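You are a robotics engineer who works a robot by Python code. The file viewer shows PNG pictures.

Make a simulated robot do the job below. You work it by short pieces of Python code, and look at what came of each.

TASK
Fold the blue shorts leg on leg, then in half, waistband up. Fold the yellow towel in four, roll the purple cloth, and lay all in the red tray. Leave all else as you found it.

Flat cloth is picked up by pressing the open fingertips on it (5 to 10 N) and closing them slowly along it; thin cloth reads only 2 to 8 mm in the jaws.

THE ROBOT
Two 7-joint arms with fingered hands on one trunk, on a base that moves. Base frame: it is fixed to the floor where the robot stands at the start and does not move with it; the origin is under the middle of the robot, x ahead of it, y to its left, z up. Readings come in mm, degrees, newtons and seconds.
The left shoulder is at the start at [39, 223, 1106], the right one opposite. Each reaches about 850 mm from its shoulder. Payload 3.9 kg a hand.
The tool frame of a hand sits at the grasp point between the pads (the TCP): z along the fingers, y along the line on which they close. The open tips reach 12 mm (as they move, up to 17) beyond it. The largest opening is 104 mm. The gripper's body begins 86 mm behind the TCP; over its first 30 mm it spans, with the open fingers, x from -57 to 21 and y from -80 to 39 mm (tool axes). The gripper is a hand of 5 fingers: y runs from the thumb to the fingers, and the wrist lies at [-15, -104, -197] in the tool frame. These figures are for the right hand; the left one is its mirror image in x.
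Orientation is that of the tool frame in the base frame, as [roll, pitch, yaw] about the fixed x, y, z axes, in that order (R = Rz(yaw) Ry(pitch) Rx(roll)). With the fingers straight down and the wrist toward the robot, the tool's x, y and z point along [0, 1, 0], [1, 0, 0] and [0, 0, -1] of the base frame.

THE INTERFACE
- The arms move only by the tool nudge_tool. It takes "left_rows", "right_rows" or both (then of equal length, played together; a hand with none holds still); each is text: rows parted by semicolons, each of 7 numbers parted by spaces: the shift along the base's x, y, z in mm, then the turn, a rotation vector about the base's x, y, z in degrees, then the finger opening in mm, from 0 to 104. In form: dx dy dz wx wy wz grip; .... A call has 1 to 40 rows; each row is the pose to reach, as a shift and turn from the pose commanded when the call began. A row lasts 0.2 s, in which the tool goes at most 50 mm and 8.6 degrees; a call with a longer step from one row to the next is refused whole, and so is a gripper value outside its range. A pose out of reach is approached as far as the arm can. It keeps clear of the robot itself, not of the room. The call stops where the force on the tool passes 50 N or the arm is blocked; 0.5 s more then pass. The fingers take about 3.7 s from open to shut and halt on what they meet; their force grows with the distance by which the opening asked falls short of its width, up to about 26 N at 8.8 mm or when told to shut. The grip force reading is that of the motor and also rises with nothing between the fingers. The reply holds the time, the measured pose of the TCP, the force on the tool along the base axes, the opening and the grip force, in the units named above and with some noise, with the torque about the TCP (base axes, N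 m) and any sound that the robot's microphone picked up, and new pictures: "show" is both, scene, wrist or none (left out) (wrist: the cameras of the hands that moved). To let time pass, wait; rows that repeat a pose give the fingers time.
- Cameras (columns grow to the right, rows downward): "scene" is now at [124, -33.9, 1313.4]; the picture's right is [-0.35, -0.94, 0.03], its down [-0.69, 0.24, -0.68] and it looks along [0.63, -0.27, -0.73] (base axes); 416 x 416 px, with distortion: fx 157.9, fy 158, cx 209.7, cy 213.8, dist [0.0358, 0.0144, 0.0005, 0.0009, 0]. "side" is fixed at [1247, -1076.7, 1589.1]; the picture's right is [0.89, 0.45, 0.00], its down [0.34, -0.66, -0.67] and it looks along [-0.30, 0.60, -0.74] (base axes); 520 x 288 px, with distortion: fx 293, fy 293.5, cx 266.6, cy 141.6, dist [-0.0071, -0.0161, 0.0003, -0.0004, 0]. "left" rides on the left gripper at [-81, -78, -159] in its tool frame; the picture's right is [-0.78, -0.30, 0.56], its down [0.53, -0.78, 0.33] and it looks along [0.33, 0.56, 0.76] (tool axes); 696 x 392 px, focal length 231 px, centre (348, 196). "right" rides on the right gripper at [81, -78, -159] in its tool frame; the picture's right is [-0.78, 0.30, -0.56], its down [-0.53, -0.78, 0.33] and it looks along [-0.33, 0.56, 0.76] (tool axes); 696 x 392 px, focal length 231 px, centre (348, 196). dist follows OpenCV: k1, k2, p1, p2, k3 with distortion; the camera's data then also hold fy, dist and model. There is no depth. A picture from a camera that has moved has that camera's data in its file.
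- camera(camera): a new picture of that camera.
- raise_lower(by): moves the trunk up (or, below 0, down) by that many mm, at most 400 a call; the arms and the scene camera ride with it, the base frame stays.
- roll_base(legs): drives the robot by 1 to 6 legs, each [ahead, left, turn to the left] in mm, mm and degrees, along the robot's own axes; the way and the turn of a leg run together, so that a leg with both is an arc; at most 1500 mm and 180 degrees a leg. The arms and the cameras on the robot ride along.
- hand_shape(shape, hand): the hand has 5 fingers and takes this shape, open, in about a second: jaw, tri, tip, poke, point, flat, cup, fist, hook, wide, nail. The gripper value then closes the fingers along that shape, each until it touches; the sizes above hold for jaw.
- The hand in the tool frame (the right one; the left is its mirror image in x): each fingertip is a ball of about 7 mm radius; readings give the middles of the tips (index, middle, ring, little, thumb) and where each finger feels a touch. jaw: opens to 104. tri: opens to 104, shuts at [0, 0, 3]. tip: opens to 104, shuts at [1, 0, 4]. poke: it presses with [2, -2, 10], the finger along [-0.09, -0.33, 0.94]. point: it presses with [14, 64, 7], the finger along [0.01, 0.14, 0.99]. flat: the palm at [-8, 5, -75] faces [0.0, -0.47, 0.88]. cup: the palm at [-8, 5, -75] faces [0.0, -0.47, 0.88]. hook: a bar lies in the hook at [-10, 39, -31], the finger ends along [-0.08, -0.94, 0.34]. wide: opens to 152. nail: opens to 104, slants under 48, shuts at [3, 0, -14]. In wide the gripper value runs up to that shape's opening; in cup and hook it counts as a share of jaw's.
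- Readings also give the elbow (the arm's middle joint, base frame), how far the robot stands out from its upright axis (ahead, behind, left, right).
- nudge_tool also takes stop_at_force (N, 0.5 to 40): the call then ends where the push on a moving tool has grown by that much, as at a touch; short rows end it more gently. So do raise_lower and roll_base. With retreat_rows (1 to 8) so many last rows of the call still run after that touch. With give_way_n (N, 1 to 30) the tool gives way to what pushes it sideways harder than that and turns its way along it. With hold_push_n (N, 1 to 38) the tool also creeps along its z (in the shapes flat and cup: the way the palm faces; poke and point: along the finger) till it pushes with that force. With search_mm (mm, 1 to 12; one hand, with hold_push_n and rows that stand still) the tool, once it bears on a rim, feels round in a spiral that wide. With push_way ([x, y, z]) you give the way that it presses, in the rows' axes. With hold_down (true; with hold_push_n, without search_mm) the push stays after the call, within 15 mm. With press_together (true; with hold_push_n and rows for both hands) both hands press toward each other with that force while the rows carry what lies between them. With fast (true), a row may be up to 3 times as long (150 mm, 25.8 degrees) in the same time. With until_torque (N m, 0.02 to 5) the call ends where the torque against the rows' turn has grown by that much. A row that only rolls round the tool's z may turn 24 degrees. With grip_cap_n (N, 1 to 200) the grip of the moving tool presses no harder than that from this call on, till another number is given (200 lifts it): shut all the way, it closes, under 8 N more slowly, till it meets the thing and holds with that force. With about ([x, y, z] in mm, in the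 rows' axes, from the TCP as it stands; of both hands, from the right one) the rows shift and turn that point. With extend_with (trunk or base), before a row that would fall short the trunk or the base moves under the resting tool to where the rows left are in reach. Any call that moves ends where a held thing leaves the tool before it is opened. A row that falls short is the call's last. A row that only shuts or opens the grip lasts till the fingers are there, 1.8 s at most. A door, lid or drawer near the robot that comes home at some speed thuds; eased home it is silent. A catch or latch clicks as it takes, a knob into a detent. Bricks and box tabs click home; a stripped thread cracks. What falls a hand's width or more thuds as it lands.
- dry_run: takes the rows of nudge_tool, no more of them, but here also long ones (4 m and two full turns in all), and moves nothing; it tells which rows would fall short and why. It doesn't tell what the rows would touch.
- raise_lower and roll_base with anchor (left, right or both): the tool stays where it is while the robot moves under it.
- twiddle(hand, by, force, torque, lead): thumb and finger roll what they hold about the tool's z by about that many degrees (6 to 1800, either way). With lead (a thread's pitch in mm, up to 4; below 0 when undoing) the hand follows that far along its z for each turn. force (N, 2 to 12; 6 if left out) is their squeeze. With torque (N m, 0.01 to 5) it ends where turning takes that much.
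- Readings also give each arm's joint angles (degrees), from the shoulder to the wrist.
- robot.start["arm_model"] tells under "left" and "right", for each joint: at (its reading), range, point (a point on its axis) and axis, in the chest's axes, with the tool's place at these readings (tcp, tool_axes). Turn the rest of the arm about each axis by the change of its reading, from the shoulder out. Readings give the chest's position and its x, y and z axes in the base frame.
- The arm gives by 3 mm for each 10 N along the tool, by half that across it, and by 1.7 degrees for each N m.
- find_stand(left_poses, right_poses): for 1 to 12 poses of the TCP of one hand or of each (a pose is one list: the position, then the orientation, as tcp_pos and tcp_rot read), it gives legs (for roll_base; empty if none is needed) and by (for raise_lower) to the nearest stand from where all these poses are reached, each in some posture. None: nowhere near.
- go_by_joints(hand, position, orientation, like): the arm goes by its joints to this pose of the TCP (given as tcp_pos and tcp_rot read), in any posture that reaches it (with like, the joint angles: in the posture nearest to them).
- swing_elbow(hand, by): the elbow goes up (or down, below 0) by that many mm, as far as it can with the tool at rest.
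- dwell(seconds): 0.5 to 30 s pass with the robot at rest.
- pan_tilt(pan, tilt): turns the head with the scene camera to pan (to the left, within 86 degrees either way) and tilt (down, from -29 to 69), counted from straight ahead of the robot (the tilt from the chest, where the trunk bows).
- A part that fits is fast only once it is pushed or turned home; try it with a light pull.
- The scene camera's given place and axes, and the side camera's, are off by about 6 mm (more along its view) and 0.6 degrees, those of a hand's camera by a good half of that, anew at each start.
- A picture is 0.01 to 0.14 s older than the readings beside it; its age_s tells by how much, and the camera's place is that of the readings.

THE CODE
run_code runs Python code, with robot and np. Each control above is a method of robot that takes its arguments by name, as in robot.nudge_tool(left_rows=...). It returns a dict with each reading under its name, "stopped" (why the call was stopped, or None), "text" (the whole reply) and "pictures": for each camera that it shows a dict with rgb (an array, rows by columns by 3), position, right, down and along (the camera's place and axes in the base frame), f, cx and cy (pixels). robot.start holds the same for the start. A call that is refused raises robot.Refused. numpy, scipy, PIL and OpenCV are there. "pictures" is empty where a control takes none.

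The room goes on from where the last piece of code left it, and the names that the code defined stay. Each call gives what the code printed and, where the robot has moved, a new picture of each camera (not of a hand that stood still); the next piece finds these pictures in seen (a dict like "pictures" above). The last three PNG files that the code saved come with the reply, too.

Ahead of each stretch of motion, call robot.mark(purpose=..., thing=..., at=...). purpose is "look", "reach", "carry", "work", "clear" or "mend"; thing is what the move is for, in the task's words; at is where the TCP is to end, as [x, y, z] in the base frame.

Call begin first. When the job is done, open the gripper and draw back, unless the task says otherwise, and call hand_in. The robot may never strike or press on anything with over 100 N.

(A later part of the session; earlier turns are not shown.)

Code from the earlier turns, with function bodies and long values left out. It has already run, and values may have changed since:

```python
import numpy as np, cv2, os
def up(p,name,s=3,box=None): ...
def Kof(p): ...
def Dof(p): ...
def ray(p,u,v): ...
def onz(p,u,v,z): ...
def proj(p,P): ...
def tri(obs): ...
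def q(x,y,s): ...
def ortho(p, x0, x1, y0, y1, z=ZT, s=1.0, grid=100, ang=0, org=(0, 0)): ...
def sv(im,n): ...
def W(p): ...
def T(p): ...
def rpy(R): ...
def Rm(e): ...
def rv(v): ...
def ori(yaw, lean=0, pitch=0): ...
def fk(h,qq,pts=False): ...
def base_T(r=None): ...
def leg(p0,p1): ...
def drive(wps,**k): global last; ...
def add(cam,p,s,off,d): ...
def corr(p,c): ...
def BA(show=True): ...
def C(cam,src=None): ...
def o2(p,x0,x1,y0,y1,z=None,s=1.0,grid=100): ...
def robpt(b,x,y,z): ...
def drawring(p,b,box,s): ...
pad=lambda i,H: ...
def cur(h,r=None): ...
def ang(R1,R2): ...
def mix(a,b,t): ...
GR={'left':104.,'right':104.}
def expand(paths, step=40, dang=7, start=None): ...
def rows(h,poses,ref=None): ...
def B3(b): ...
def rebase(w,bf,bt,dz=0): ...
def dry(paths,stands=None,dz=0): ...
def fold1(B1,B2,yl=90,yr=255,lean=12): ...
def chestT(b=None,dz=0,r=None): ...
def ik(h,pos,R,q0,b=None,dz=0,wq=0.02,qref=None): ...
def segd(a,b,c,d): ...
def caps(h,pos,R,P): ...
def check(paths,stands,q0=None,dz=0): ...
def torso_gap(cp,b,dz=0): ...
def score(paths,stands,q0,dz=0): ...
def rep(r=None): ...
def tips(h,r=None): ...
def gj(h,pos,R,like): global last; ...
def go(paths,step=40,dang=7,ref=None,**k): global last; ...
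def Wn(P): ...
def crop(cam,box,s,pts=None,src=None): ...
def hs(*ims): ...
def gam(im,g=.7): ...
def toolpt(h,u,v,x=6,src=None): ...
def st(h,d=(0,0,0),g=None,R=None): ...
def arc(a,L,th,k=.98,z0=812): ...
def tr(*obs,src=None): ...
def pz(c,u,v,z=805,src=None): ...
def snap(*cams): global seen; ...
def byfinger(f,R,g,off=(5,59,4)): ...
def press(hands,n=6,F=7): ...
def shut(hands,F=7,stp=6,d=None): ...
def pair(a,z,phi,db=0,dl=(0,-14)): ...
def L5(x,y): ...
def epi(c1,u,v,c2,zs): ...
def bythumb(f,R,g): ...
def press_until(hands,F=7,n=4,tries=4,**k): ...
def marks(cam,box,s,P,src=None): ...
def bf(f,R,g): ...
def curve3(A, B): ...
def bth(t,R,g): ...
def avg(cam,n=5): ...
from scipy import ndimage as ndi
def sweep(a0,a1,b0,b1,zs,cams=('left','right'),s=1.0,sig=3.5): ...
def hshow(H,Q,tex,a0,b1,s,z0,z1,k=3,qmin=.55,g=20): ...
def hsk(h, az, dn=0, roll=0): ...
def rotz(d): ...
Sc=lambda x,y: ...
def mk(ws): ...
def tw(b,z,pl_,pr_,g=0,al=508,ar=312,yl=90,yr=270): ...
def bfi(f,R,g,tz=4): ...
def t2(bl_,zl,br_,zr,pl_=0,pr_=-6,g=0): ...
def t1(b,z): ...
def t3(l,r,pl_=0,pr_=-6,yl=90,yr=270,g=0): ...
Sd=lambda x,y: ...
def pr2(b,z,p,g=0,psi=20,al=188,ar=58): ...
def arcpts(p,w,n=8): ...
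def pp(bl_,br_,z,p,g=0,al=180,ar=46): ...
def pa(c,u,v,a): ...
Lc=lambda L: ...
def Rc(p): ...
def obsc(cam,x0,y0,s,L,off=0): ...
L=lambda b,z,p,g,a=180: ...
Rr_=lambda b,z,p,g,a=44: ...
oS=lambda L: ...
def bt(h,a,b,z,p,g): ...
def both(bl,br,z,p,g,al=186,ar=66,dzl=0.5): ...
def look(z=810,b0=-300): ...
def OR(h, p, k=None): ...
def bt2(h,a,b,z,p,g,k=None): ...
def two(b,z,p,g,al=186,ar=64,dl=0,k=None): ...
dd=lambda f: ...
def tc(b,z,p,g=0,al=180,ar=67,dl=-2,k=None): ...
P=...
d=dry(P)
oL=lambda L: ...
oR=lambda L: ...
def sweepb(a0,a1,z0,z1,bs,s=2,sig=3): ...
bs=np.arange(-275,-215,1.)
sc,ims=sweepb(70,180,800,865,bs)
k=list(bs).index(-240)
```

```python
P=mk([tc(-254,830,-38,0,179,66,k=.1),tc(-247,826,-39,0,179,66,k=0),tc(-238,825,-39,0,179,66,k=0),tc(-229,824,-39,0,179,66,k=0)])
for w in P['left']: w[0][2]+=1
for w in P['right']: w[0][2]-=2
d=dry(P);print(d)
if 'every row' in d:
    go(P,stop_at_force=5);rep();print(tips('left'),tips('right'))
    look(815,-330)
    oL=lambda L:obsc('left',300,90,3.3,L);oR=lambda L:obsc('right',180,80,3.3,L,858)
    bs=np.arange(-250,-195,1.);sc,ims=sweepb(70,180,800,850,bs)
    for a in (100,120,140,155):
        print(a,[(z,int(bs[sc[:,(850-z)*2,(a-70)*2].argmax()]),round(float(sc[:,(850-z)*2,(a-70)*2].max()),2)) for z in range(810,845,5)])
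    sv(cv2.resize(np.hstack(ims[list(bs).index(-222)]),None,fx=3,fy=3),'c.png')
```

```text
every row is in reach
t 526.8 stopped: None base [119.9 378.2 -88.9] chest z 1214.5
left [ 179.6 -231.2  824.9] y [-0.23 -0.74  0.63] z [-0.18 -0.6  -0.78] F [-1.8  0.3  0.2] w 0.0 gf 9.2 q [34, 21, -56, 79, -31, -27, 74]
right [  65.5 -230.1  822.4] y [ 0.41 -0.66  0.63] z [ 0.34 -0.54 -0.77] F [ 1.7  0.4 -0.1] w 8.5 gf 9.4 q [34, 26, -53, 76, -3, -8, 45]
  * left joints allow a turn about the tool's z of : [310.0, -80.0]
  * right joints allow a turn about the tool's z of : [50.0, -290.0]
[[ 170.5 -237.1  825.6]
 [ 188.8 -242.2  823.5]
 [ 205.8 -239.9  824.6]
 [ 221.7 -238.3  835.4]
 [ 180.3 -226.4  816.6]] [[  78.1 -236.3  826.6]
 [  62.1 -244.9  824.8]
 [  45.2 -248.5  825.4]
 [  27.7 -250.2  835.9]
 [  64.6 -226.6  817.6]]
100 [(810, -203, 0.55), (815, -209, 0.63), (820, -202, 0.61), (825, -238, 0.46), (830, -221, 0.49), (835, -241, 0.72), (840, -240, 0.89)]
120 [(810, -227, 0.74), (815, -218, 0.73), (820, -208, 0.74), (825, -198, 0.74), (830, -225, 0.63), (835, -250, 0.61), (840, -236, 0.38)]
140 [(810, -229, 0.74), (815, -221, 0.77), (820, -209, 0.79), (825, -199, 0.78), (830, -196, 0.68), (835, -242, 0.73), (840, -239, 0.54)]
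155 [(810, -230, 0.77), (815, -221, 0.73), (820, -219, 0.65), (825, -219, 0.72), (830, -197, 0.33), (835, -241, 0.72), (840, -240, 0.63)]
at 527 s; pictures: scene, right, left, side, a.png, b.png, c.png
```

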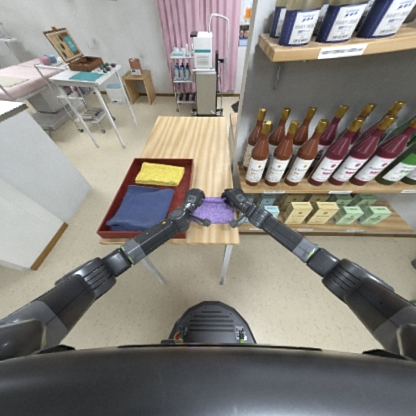

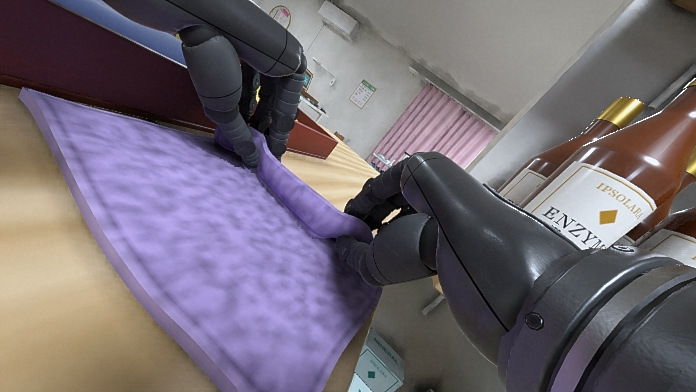

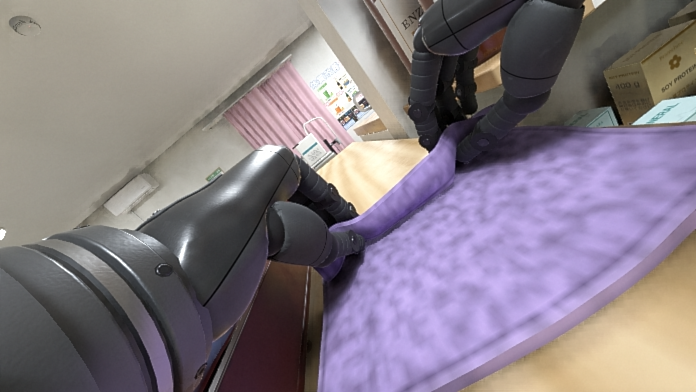

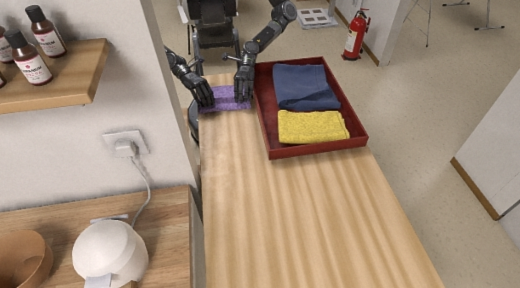

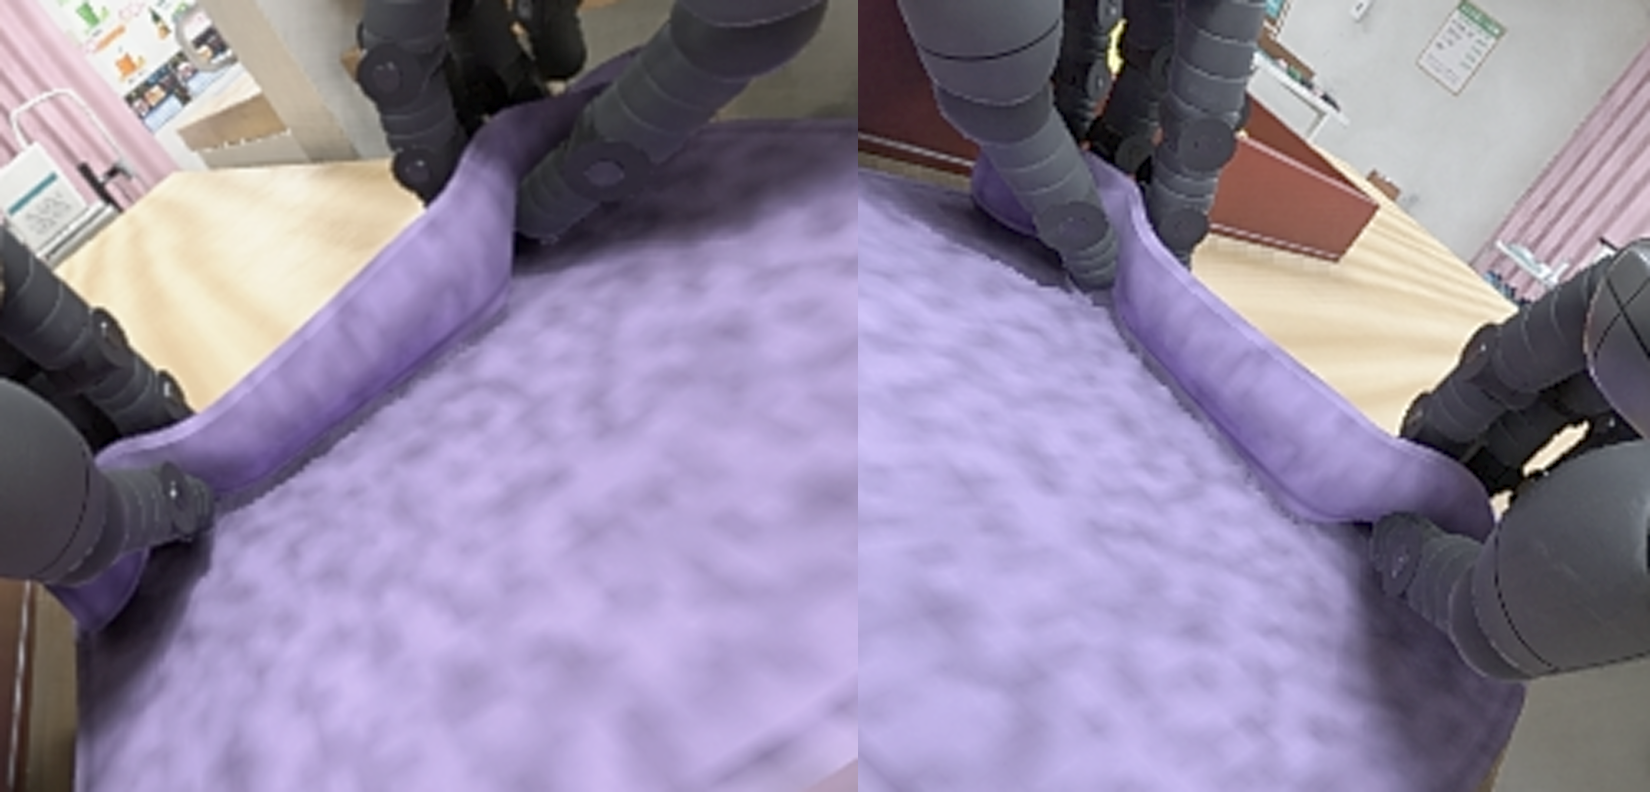

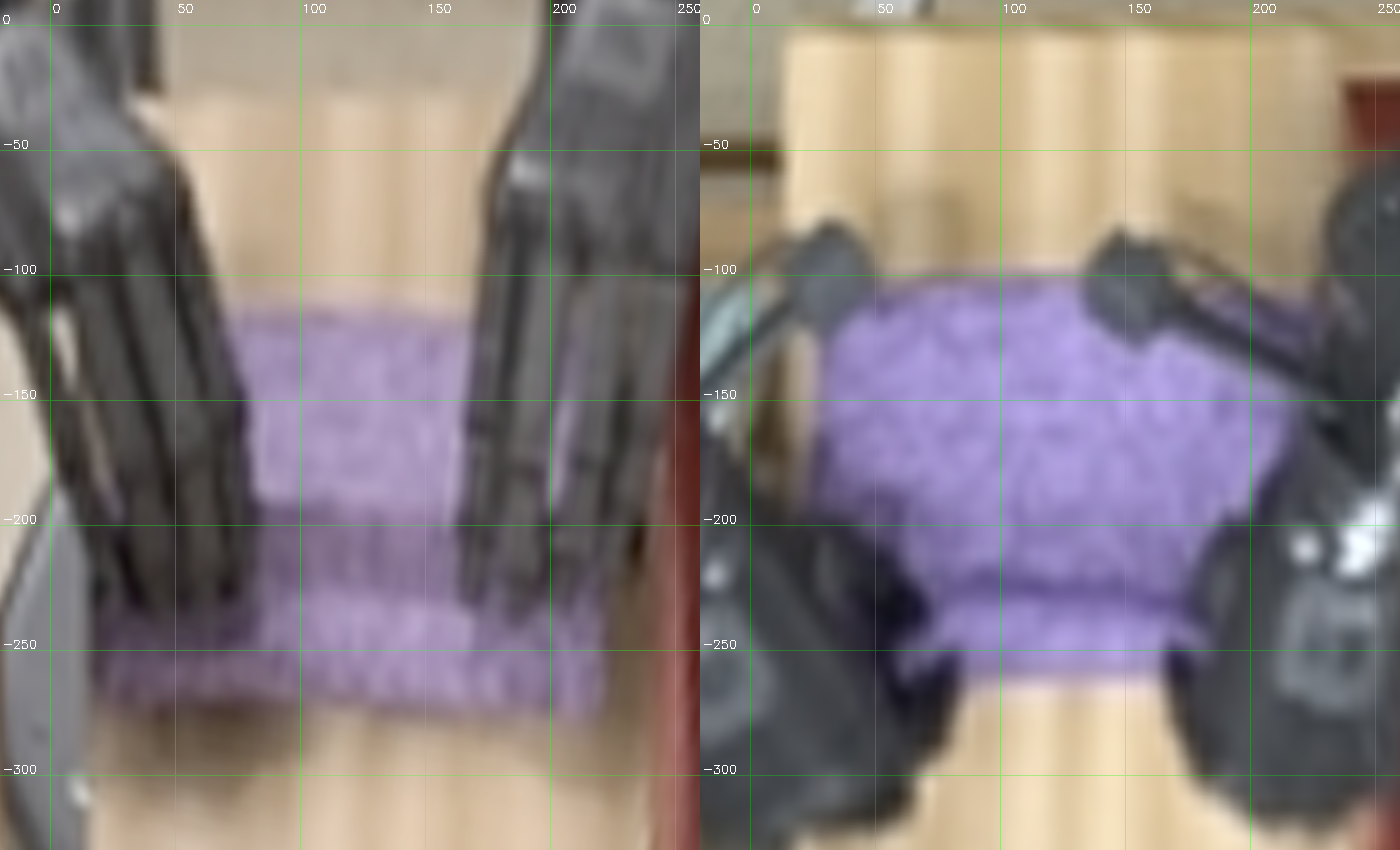

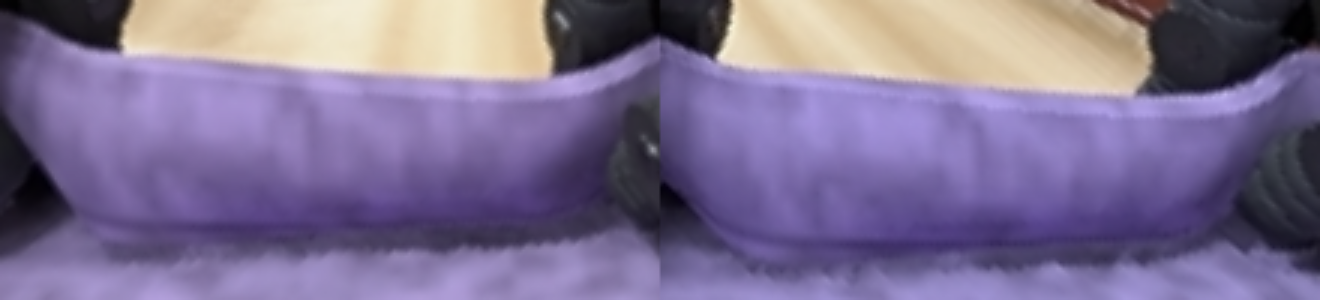

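```python
ws=[tc(-232,832,-39,0,179,66,k=0),tc(-248,834,-39,0,179,66,k=0),tc(-266,834,-39,0,179,66,k=0),tc(-279,832,-39,0,179,66,k=0),tc(-277,826,-39,0,179,66,k=0),tc(-270,823.5,-39,0,179,66,k=0),tc(-263,823,-39,0,179,66,k=0)]
P=mk(ws)
for w in P['left']: w[0][2]+=1
for w in P['right']: w[0][2]-=1.5
d=dry(P);print(d)
if 'every row' in d:
    go(P);rep();print(tips('left'),tips('right'))
    look(815,-330)
    bs=np.arange(-285,-230,1.);sc,ims=sweepb(70,180,800,850,bs)
    sv(cv2.resize(np.hstack(ims[list(bs).index(-255)]),None,fx=3,fy=3),'c.png')
```

```text
every row is in reach
t 529.4 stopped: None base [119.9 378.2 -88.9] chest z 1214.9
left [ 179.4 -265.4  823.2] y [-0.22 -0.75  0.63] z [-0.19 -0.6  -0.78] F [-1.   0.3  0.3] w 0.0 gf 9.7 q [38, 17, -55, 69, -32, -22, 76]
right [  66.3 -263.1  821.6] y [ 0.41 -0.66  0.63] z [ 0.34 -0.53 -0.77] F [1.  0.3 0. ] w 8.5 gf 10.4 q [40, 23, -56, 66, 0, -4, 45]
  * left joints allow a turn about the tool's z of : [140.0, -80.0]
  * right joints allow a turn about the tool's z of : [50.0, -100.0]
[[ 170.3 -271.3  824. ]
 [ 188.6 -276.4  821.7]
 [ 205.6 -274.1  822.6]
 [ 221.6 -272.5  833.4]
 [ 180.3 -261.   815.2]] [[  78.9 -269.3  825.8]
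 [  63.  -278.   824. ]
 [  46.  -281.6  824.6]
 [  28.5 -283.3  835.1]
 [  65.4 -259.7  816.8]]
at 529 s; pictures: scene, right, left, side, a.png, b.png, c.png
```

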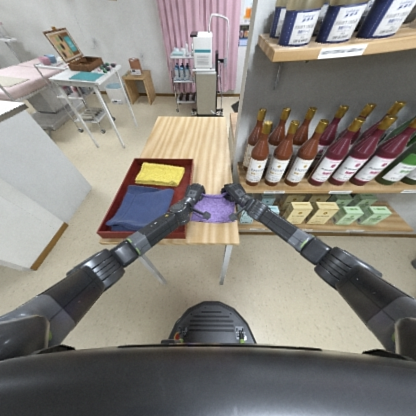

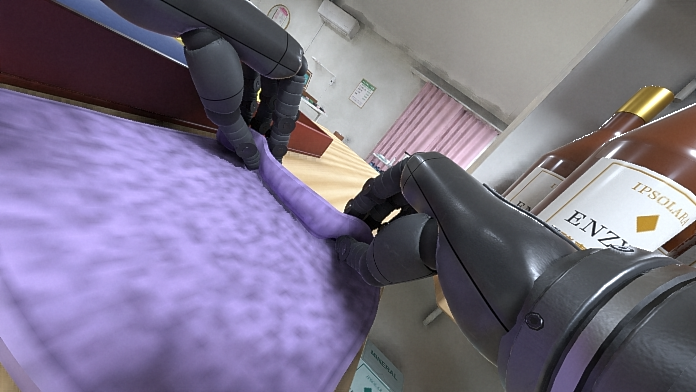

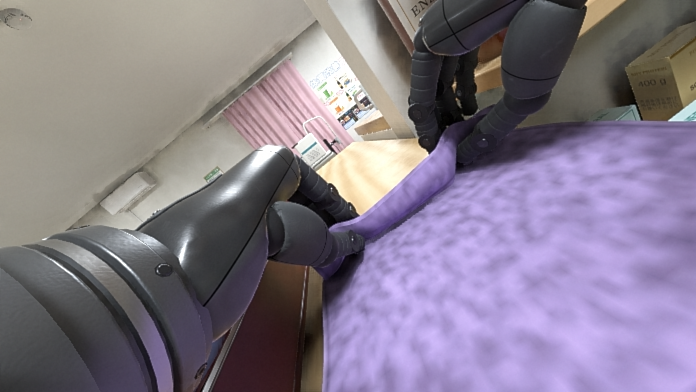

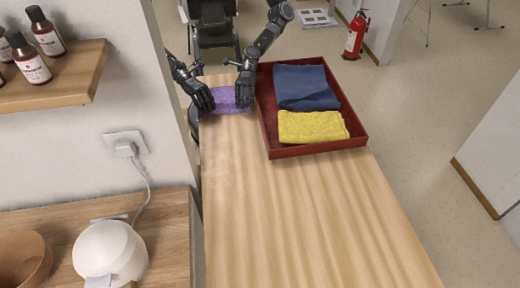

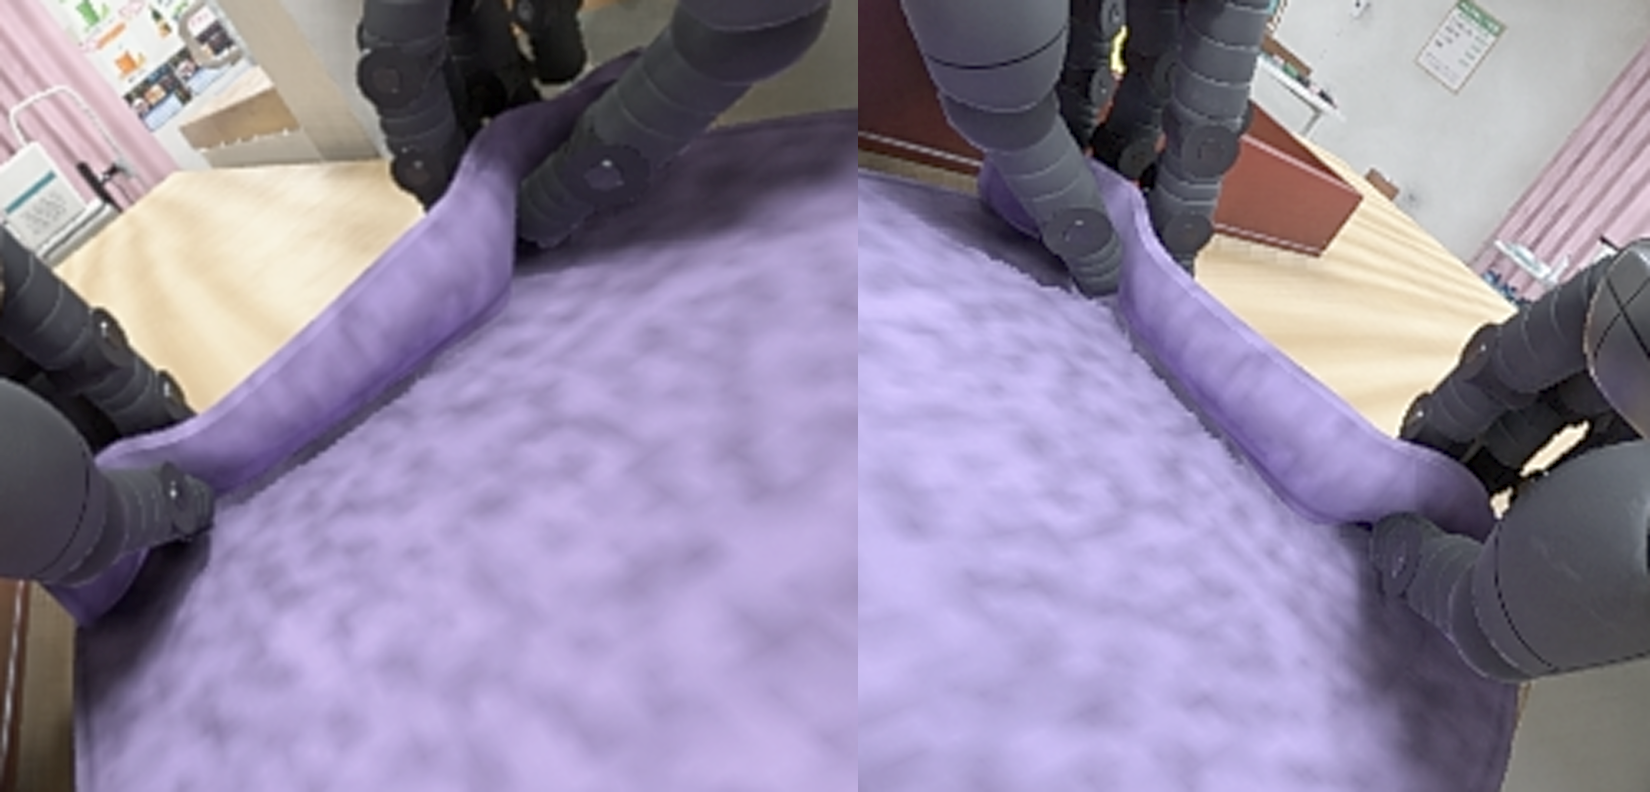

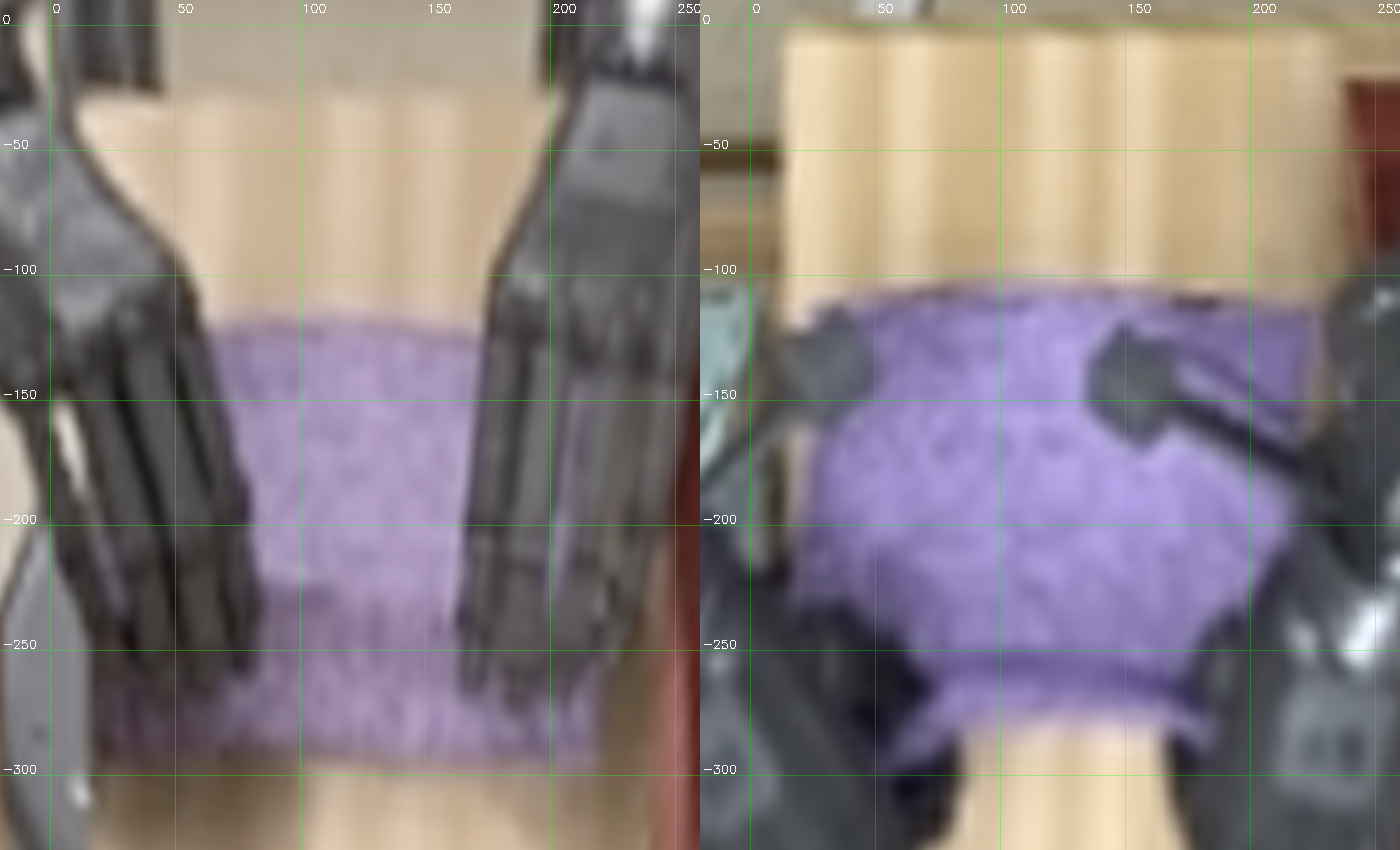

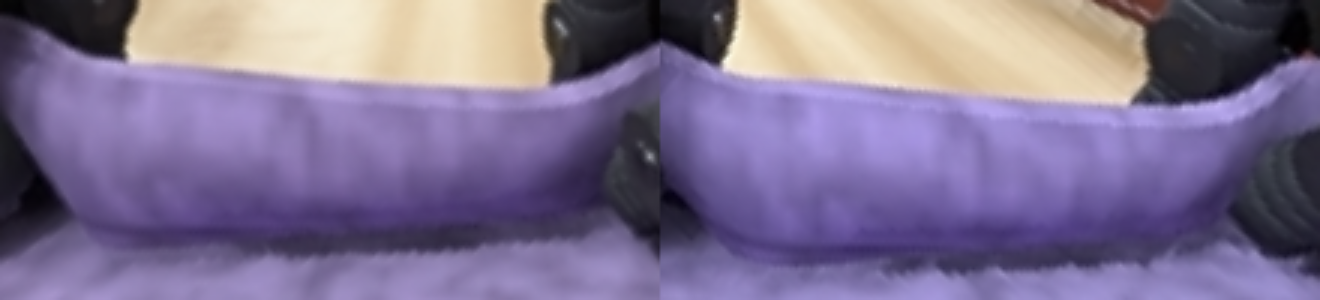

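```python
def bf2(h,a,b,z,p,g,k=None):
    R=OR(h,p,k);sx=-1 if h=='right' else 1
    return (np.array([a,b,z],float)-R@np.array([11*sx,g/2+7,4.3]),R,g)
def fg(b,z,p,g,al=187,ar=63,dl=0,dz=0,k=None): return (bf2('left',al,b+dl,z+dz,p,g,k),bf2('right',ar,b,z,p,g,k))
robot.mark(purpose='work',thing='purple cloth',at=W(fg(-245,829,-9,45)[0][0]).tolist())
ws=[fg(-278,828,-39,12,k=0),fg(-278,831,-36,17,k=0),fg(-276,832,-31,22,k=.1),fg(-272,832,-25,27,k=.25),fg(-266,831,-20,32,k=.4),fg(-259,830,-15,37,k=.5),fg(-252,829.5,-12,42,k=.6),fg(-245,829,-9,46,k=.7)]
P=mk(ws)
for w in ws: print([(x[0].round(0).tolist(),(x[0]+x[1]@np.array([0,-x[2]/2-7.5,3.2])).round(0).tolist()) for x in w])
d=dry(P);print(d)
if 'every row' in d:
    go(P);rep();print(tips('left'),tips('right'))
    look(815,-330)
```

```text
[([180.0, -263.0, 823.0], [183.0, -254.0, 812.0]), ([66.0, -261.0, 823.0], [61.0, -254.0, 812.0])]
[([181.0, -260.0, 825.0], [184.0, -250.0, 813.0]), ([64.0, -259.0, 825.0], [58.0, -250.0, 813.0])]
[([182.0, -256.0, 827.0], [186.0, -242.0, 814.0]), ([64.0, -255.0, 827.0], [56.0, -243.0, 814.0])]
[([182.0, -249.0, 828.0], [187.0, -232.0, 816.0]), ([63.0, -249.0, 828.0], [55.0, -233.0, 816.0])]
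[([183.0, -241.0, 828.0], [189.0, -220.0, 817.0]), ([62.0, -240.0, 828.0], [54.0, -221.0, 817.0])]
[([184.0, -231.0, 828.0], [190.0, -208.0, 819.0]), ([62.0, -231.0, 829.0], [52.0, -209.0, 819.0])]
[([185.0, -222.0, 829.0], [192.0, -195.0, 820.0]), ([61.0, -222.0, 829.0], [51.0, -196.0, 820.0])]
[([185.0, -213.0, 830.0], [193.0, -184.0, 822.0]), ([61.0, -213.0, 830.0], [50.0, -185.0, 822.0])]
every row is in reach
t 531.5 stopped: None base [119.9 378.2 -88.9] chest z 1215.1
left [ 185.7 -212.8  829.7] y [-0.27 -0.95  0.16] z [-0.14 -0.12 -0.98] F [0.5 0.3 0.4] w 44.4 gf 0.1 q [60, 26, -80, 79, 33, -42, 52]
right [  60.2 -212.   830.4] y [ 0.38 -0.91  0.15] z [ 0.19 -0.08 -0.98] F [-0.5  0.2  0. ] w 42.9 gf 0.2 q [66, 30, -88, 78, 44, -34, 48]
  * left joints allow a turn about the tool's z of : [20.0, -110.0]
  * right joints allow a turn about the tool's z of : [120.0, -10.0]
[[ 171.  -239.9  830.7]
 [ 187.2 -245.3  829.6]
 [ 203.8 -251.   830.5]
 [ 218.4 -254.1  842.3]
 [ 194.9 -184.6  822.2]] [[  77.1 -237.3  831.9]
 [  61.9 -244.1  829. ]
 [  46.8 -250.   830.4]
 [  30.6 -257.   841.1]
 [  49.2 -184.8  823.5]]
at 532 s; pictures: scene, right, left, side, a.png, b.png
```

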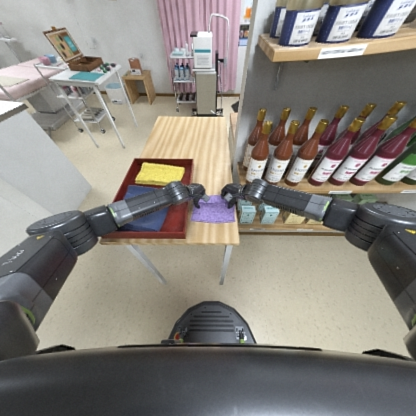

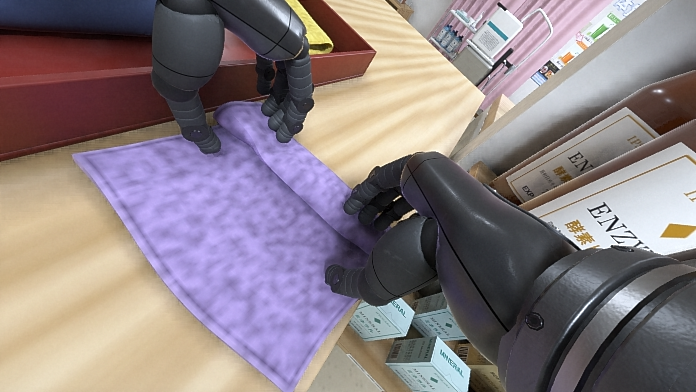

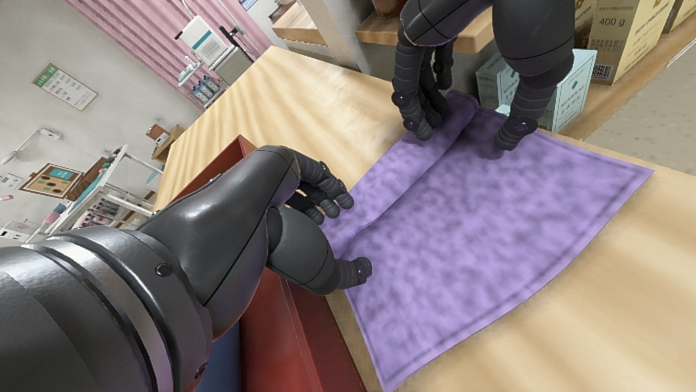

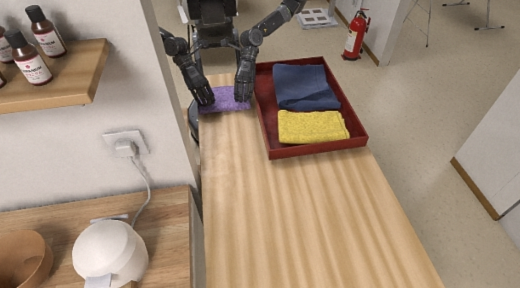

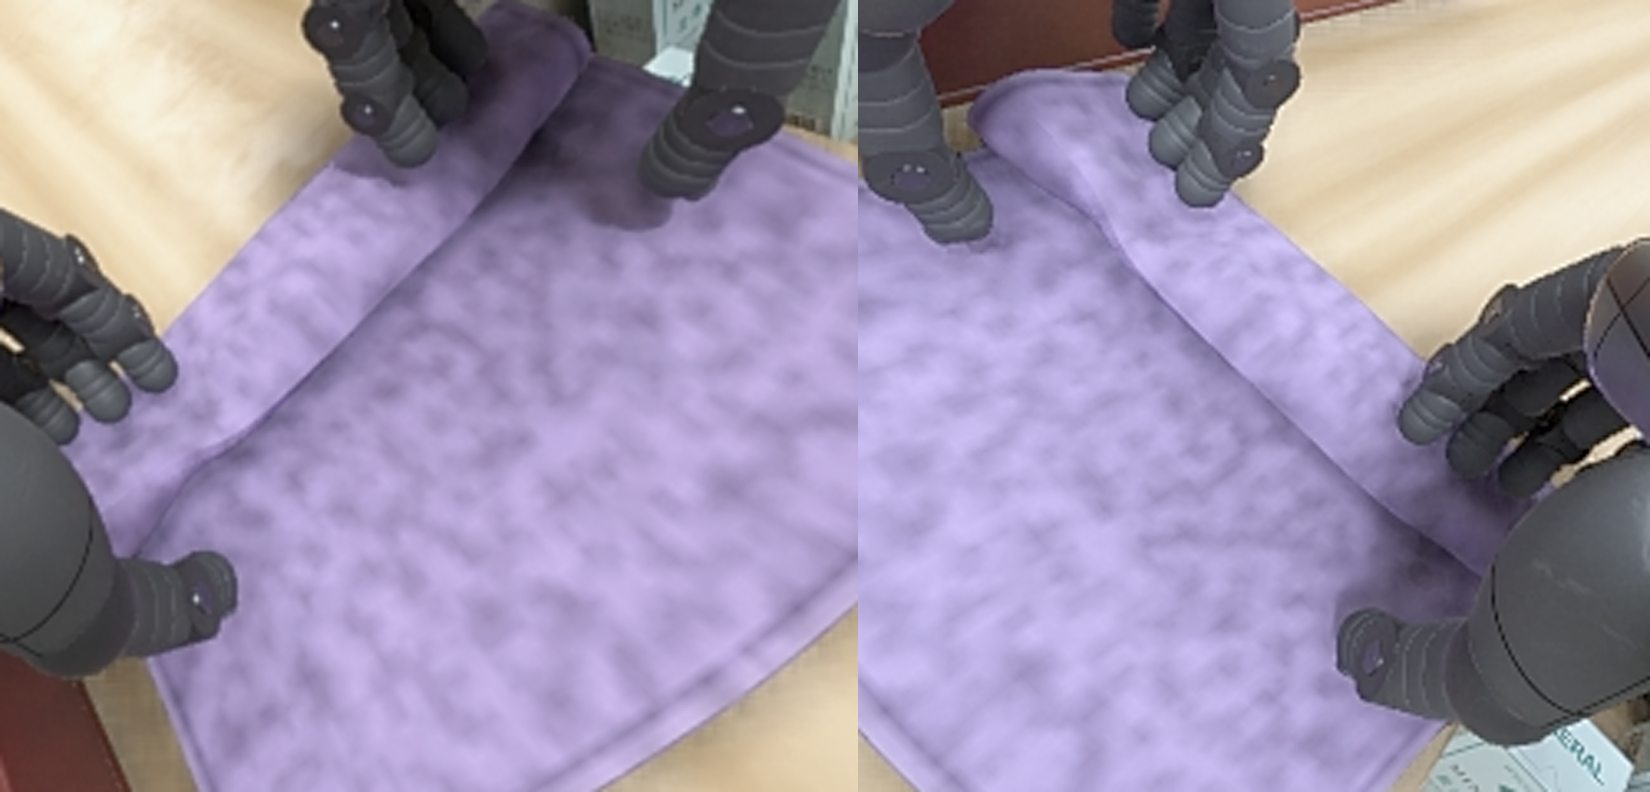

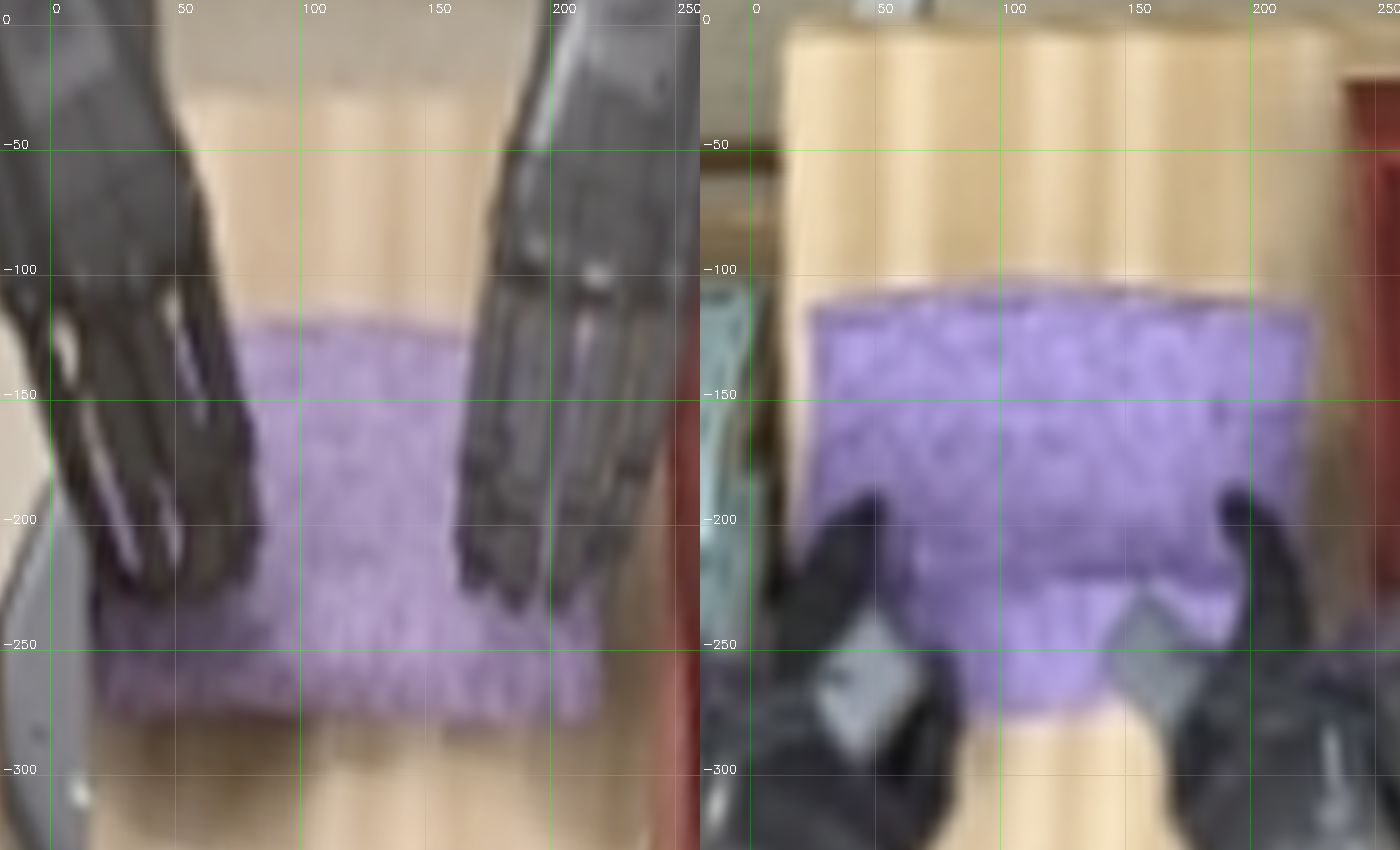

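```python
avg('left',5);avg('right',5)
H,Q,tex=sweep(10,240,-290,-180,np.arange(798,845,1.0),s=1.0,sig=4)
sv(hshow(H,Q,tex,10,-180,1.0,798,835,k=4,qmin=.4,g=10),'c.png')
sv(hs(gam(crop('left',(380,70,510,180),6),0.65),gam(crop('right',(190,80,320,190),6),0.7)),'a.png')
```

```text
at 532 s; pictures: c.png, a.png
```

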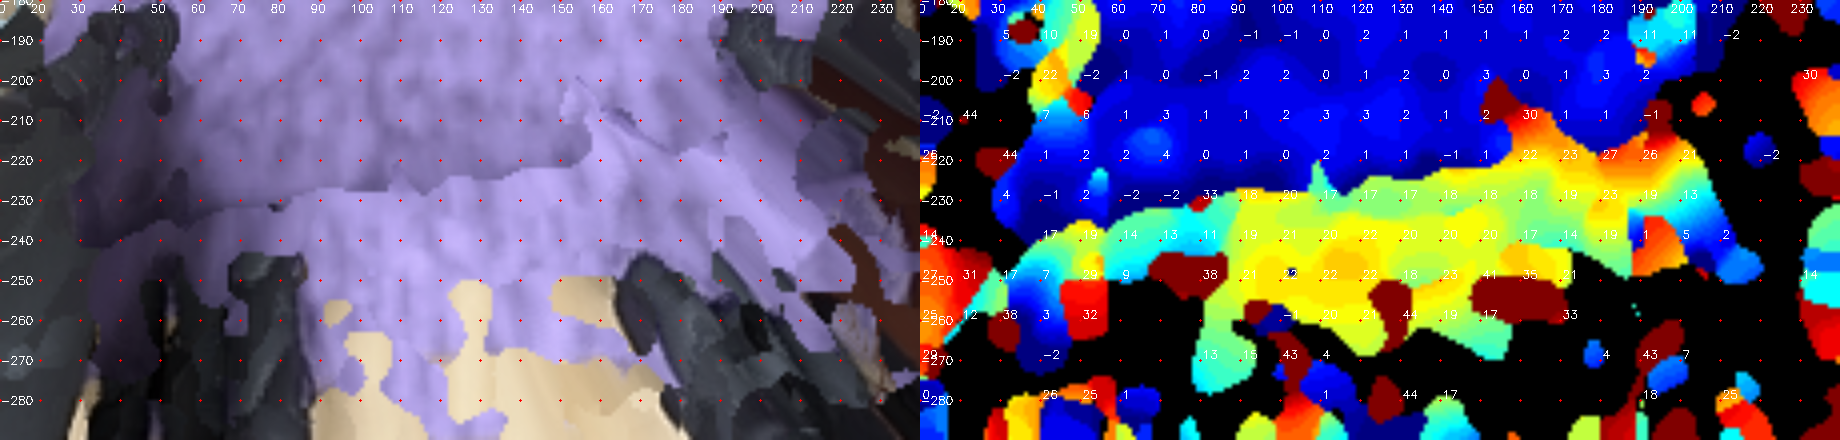

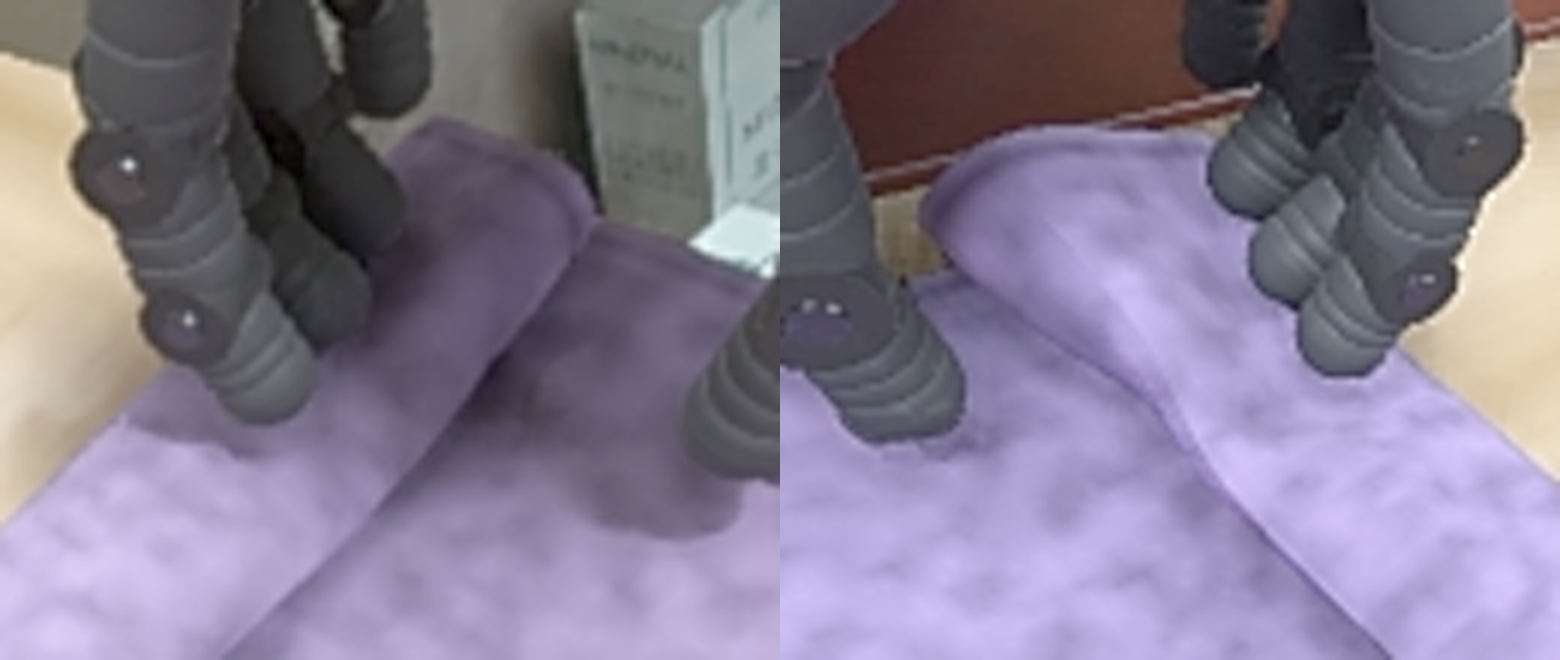

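```python
ws=[fg(-245+8*i,828.5,-8,46,186,63,k=.7) for i in range(1,5)]
P=mk(ws)
robot.mark(purpose='work',thing='purple cloth',at=W(ws[-1][0][0]).tolist())
d=dry(P);print(d)
if 'every row' in d:
    go(P);rep();print(tips('left'),tips('right'))
    look(815,-330)
    H,Q,tex=sweep(10,240,-280,-170,np.arange(798,845,1.0),s=1.0,sig=4)
    sv(hshow(H,Q,tex,10,-170,1.0,798,835,k=4,qmin=.4,g=10),'c.png')
```

```text
every row is in reach
t 532.9 stopped: None base [119.9 378.2 -88.9] chest z 1214.4
left [ 184.4 -181.4  829.9] y [-0.28 -0.95  0.14] z [-0.13 -0.1  -0.99] F [0.3 0.  0.2] w 45.9 gf 0.0 q [58, 29, -80, 87, 30, -47, 55]
right [  61.7 -181.2  829.5] y [ 0.38 -0.92  0.14] z [ 0.19 -0.07 -0.98] F [-0.1  0.2  0.2] w 42.9 gf 0.1 q [64, 33, -88, 86, 38, -37, 54]
  * left joints allow a turn about the tool's z of : [30.0, -130.0]
  * right joints allow a turn about the tool's z of : [140.0, -20.0]
[[ 169.5 -208.4  830.1]
 [ 185.7 -213.8  829.2]
 [ 202.3 -219.8  830.2]
 [ 216.5 -223.2  843. ]
 [ 193.7 -152.3  822.3]] [[  78.6 -206.5  830.8]
 [  63.4 -213.4  827.8]
 [  48.3 -219.2  829.2]
 [  32.1 -226.4  839.8]
 [  50.6 -154.   822.9]]
at 533 s; pictures: scene, right, left, side, a.png, b.png, c.png
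```

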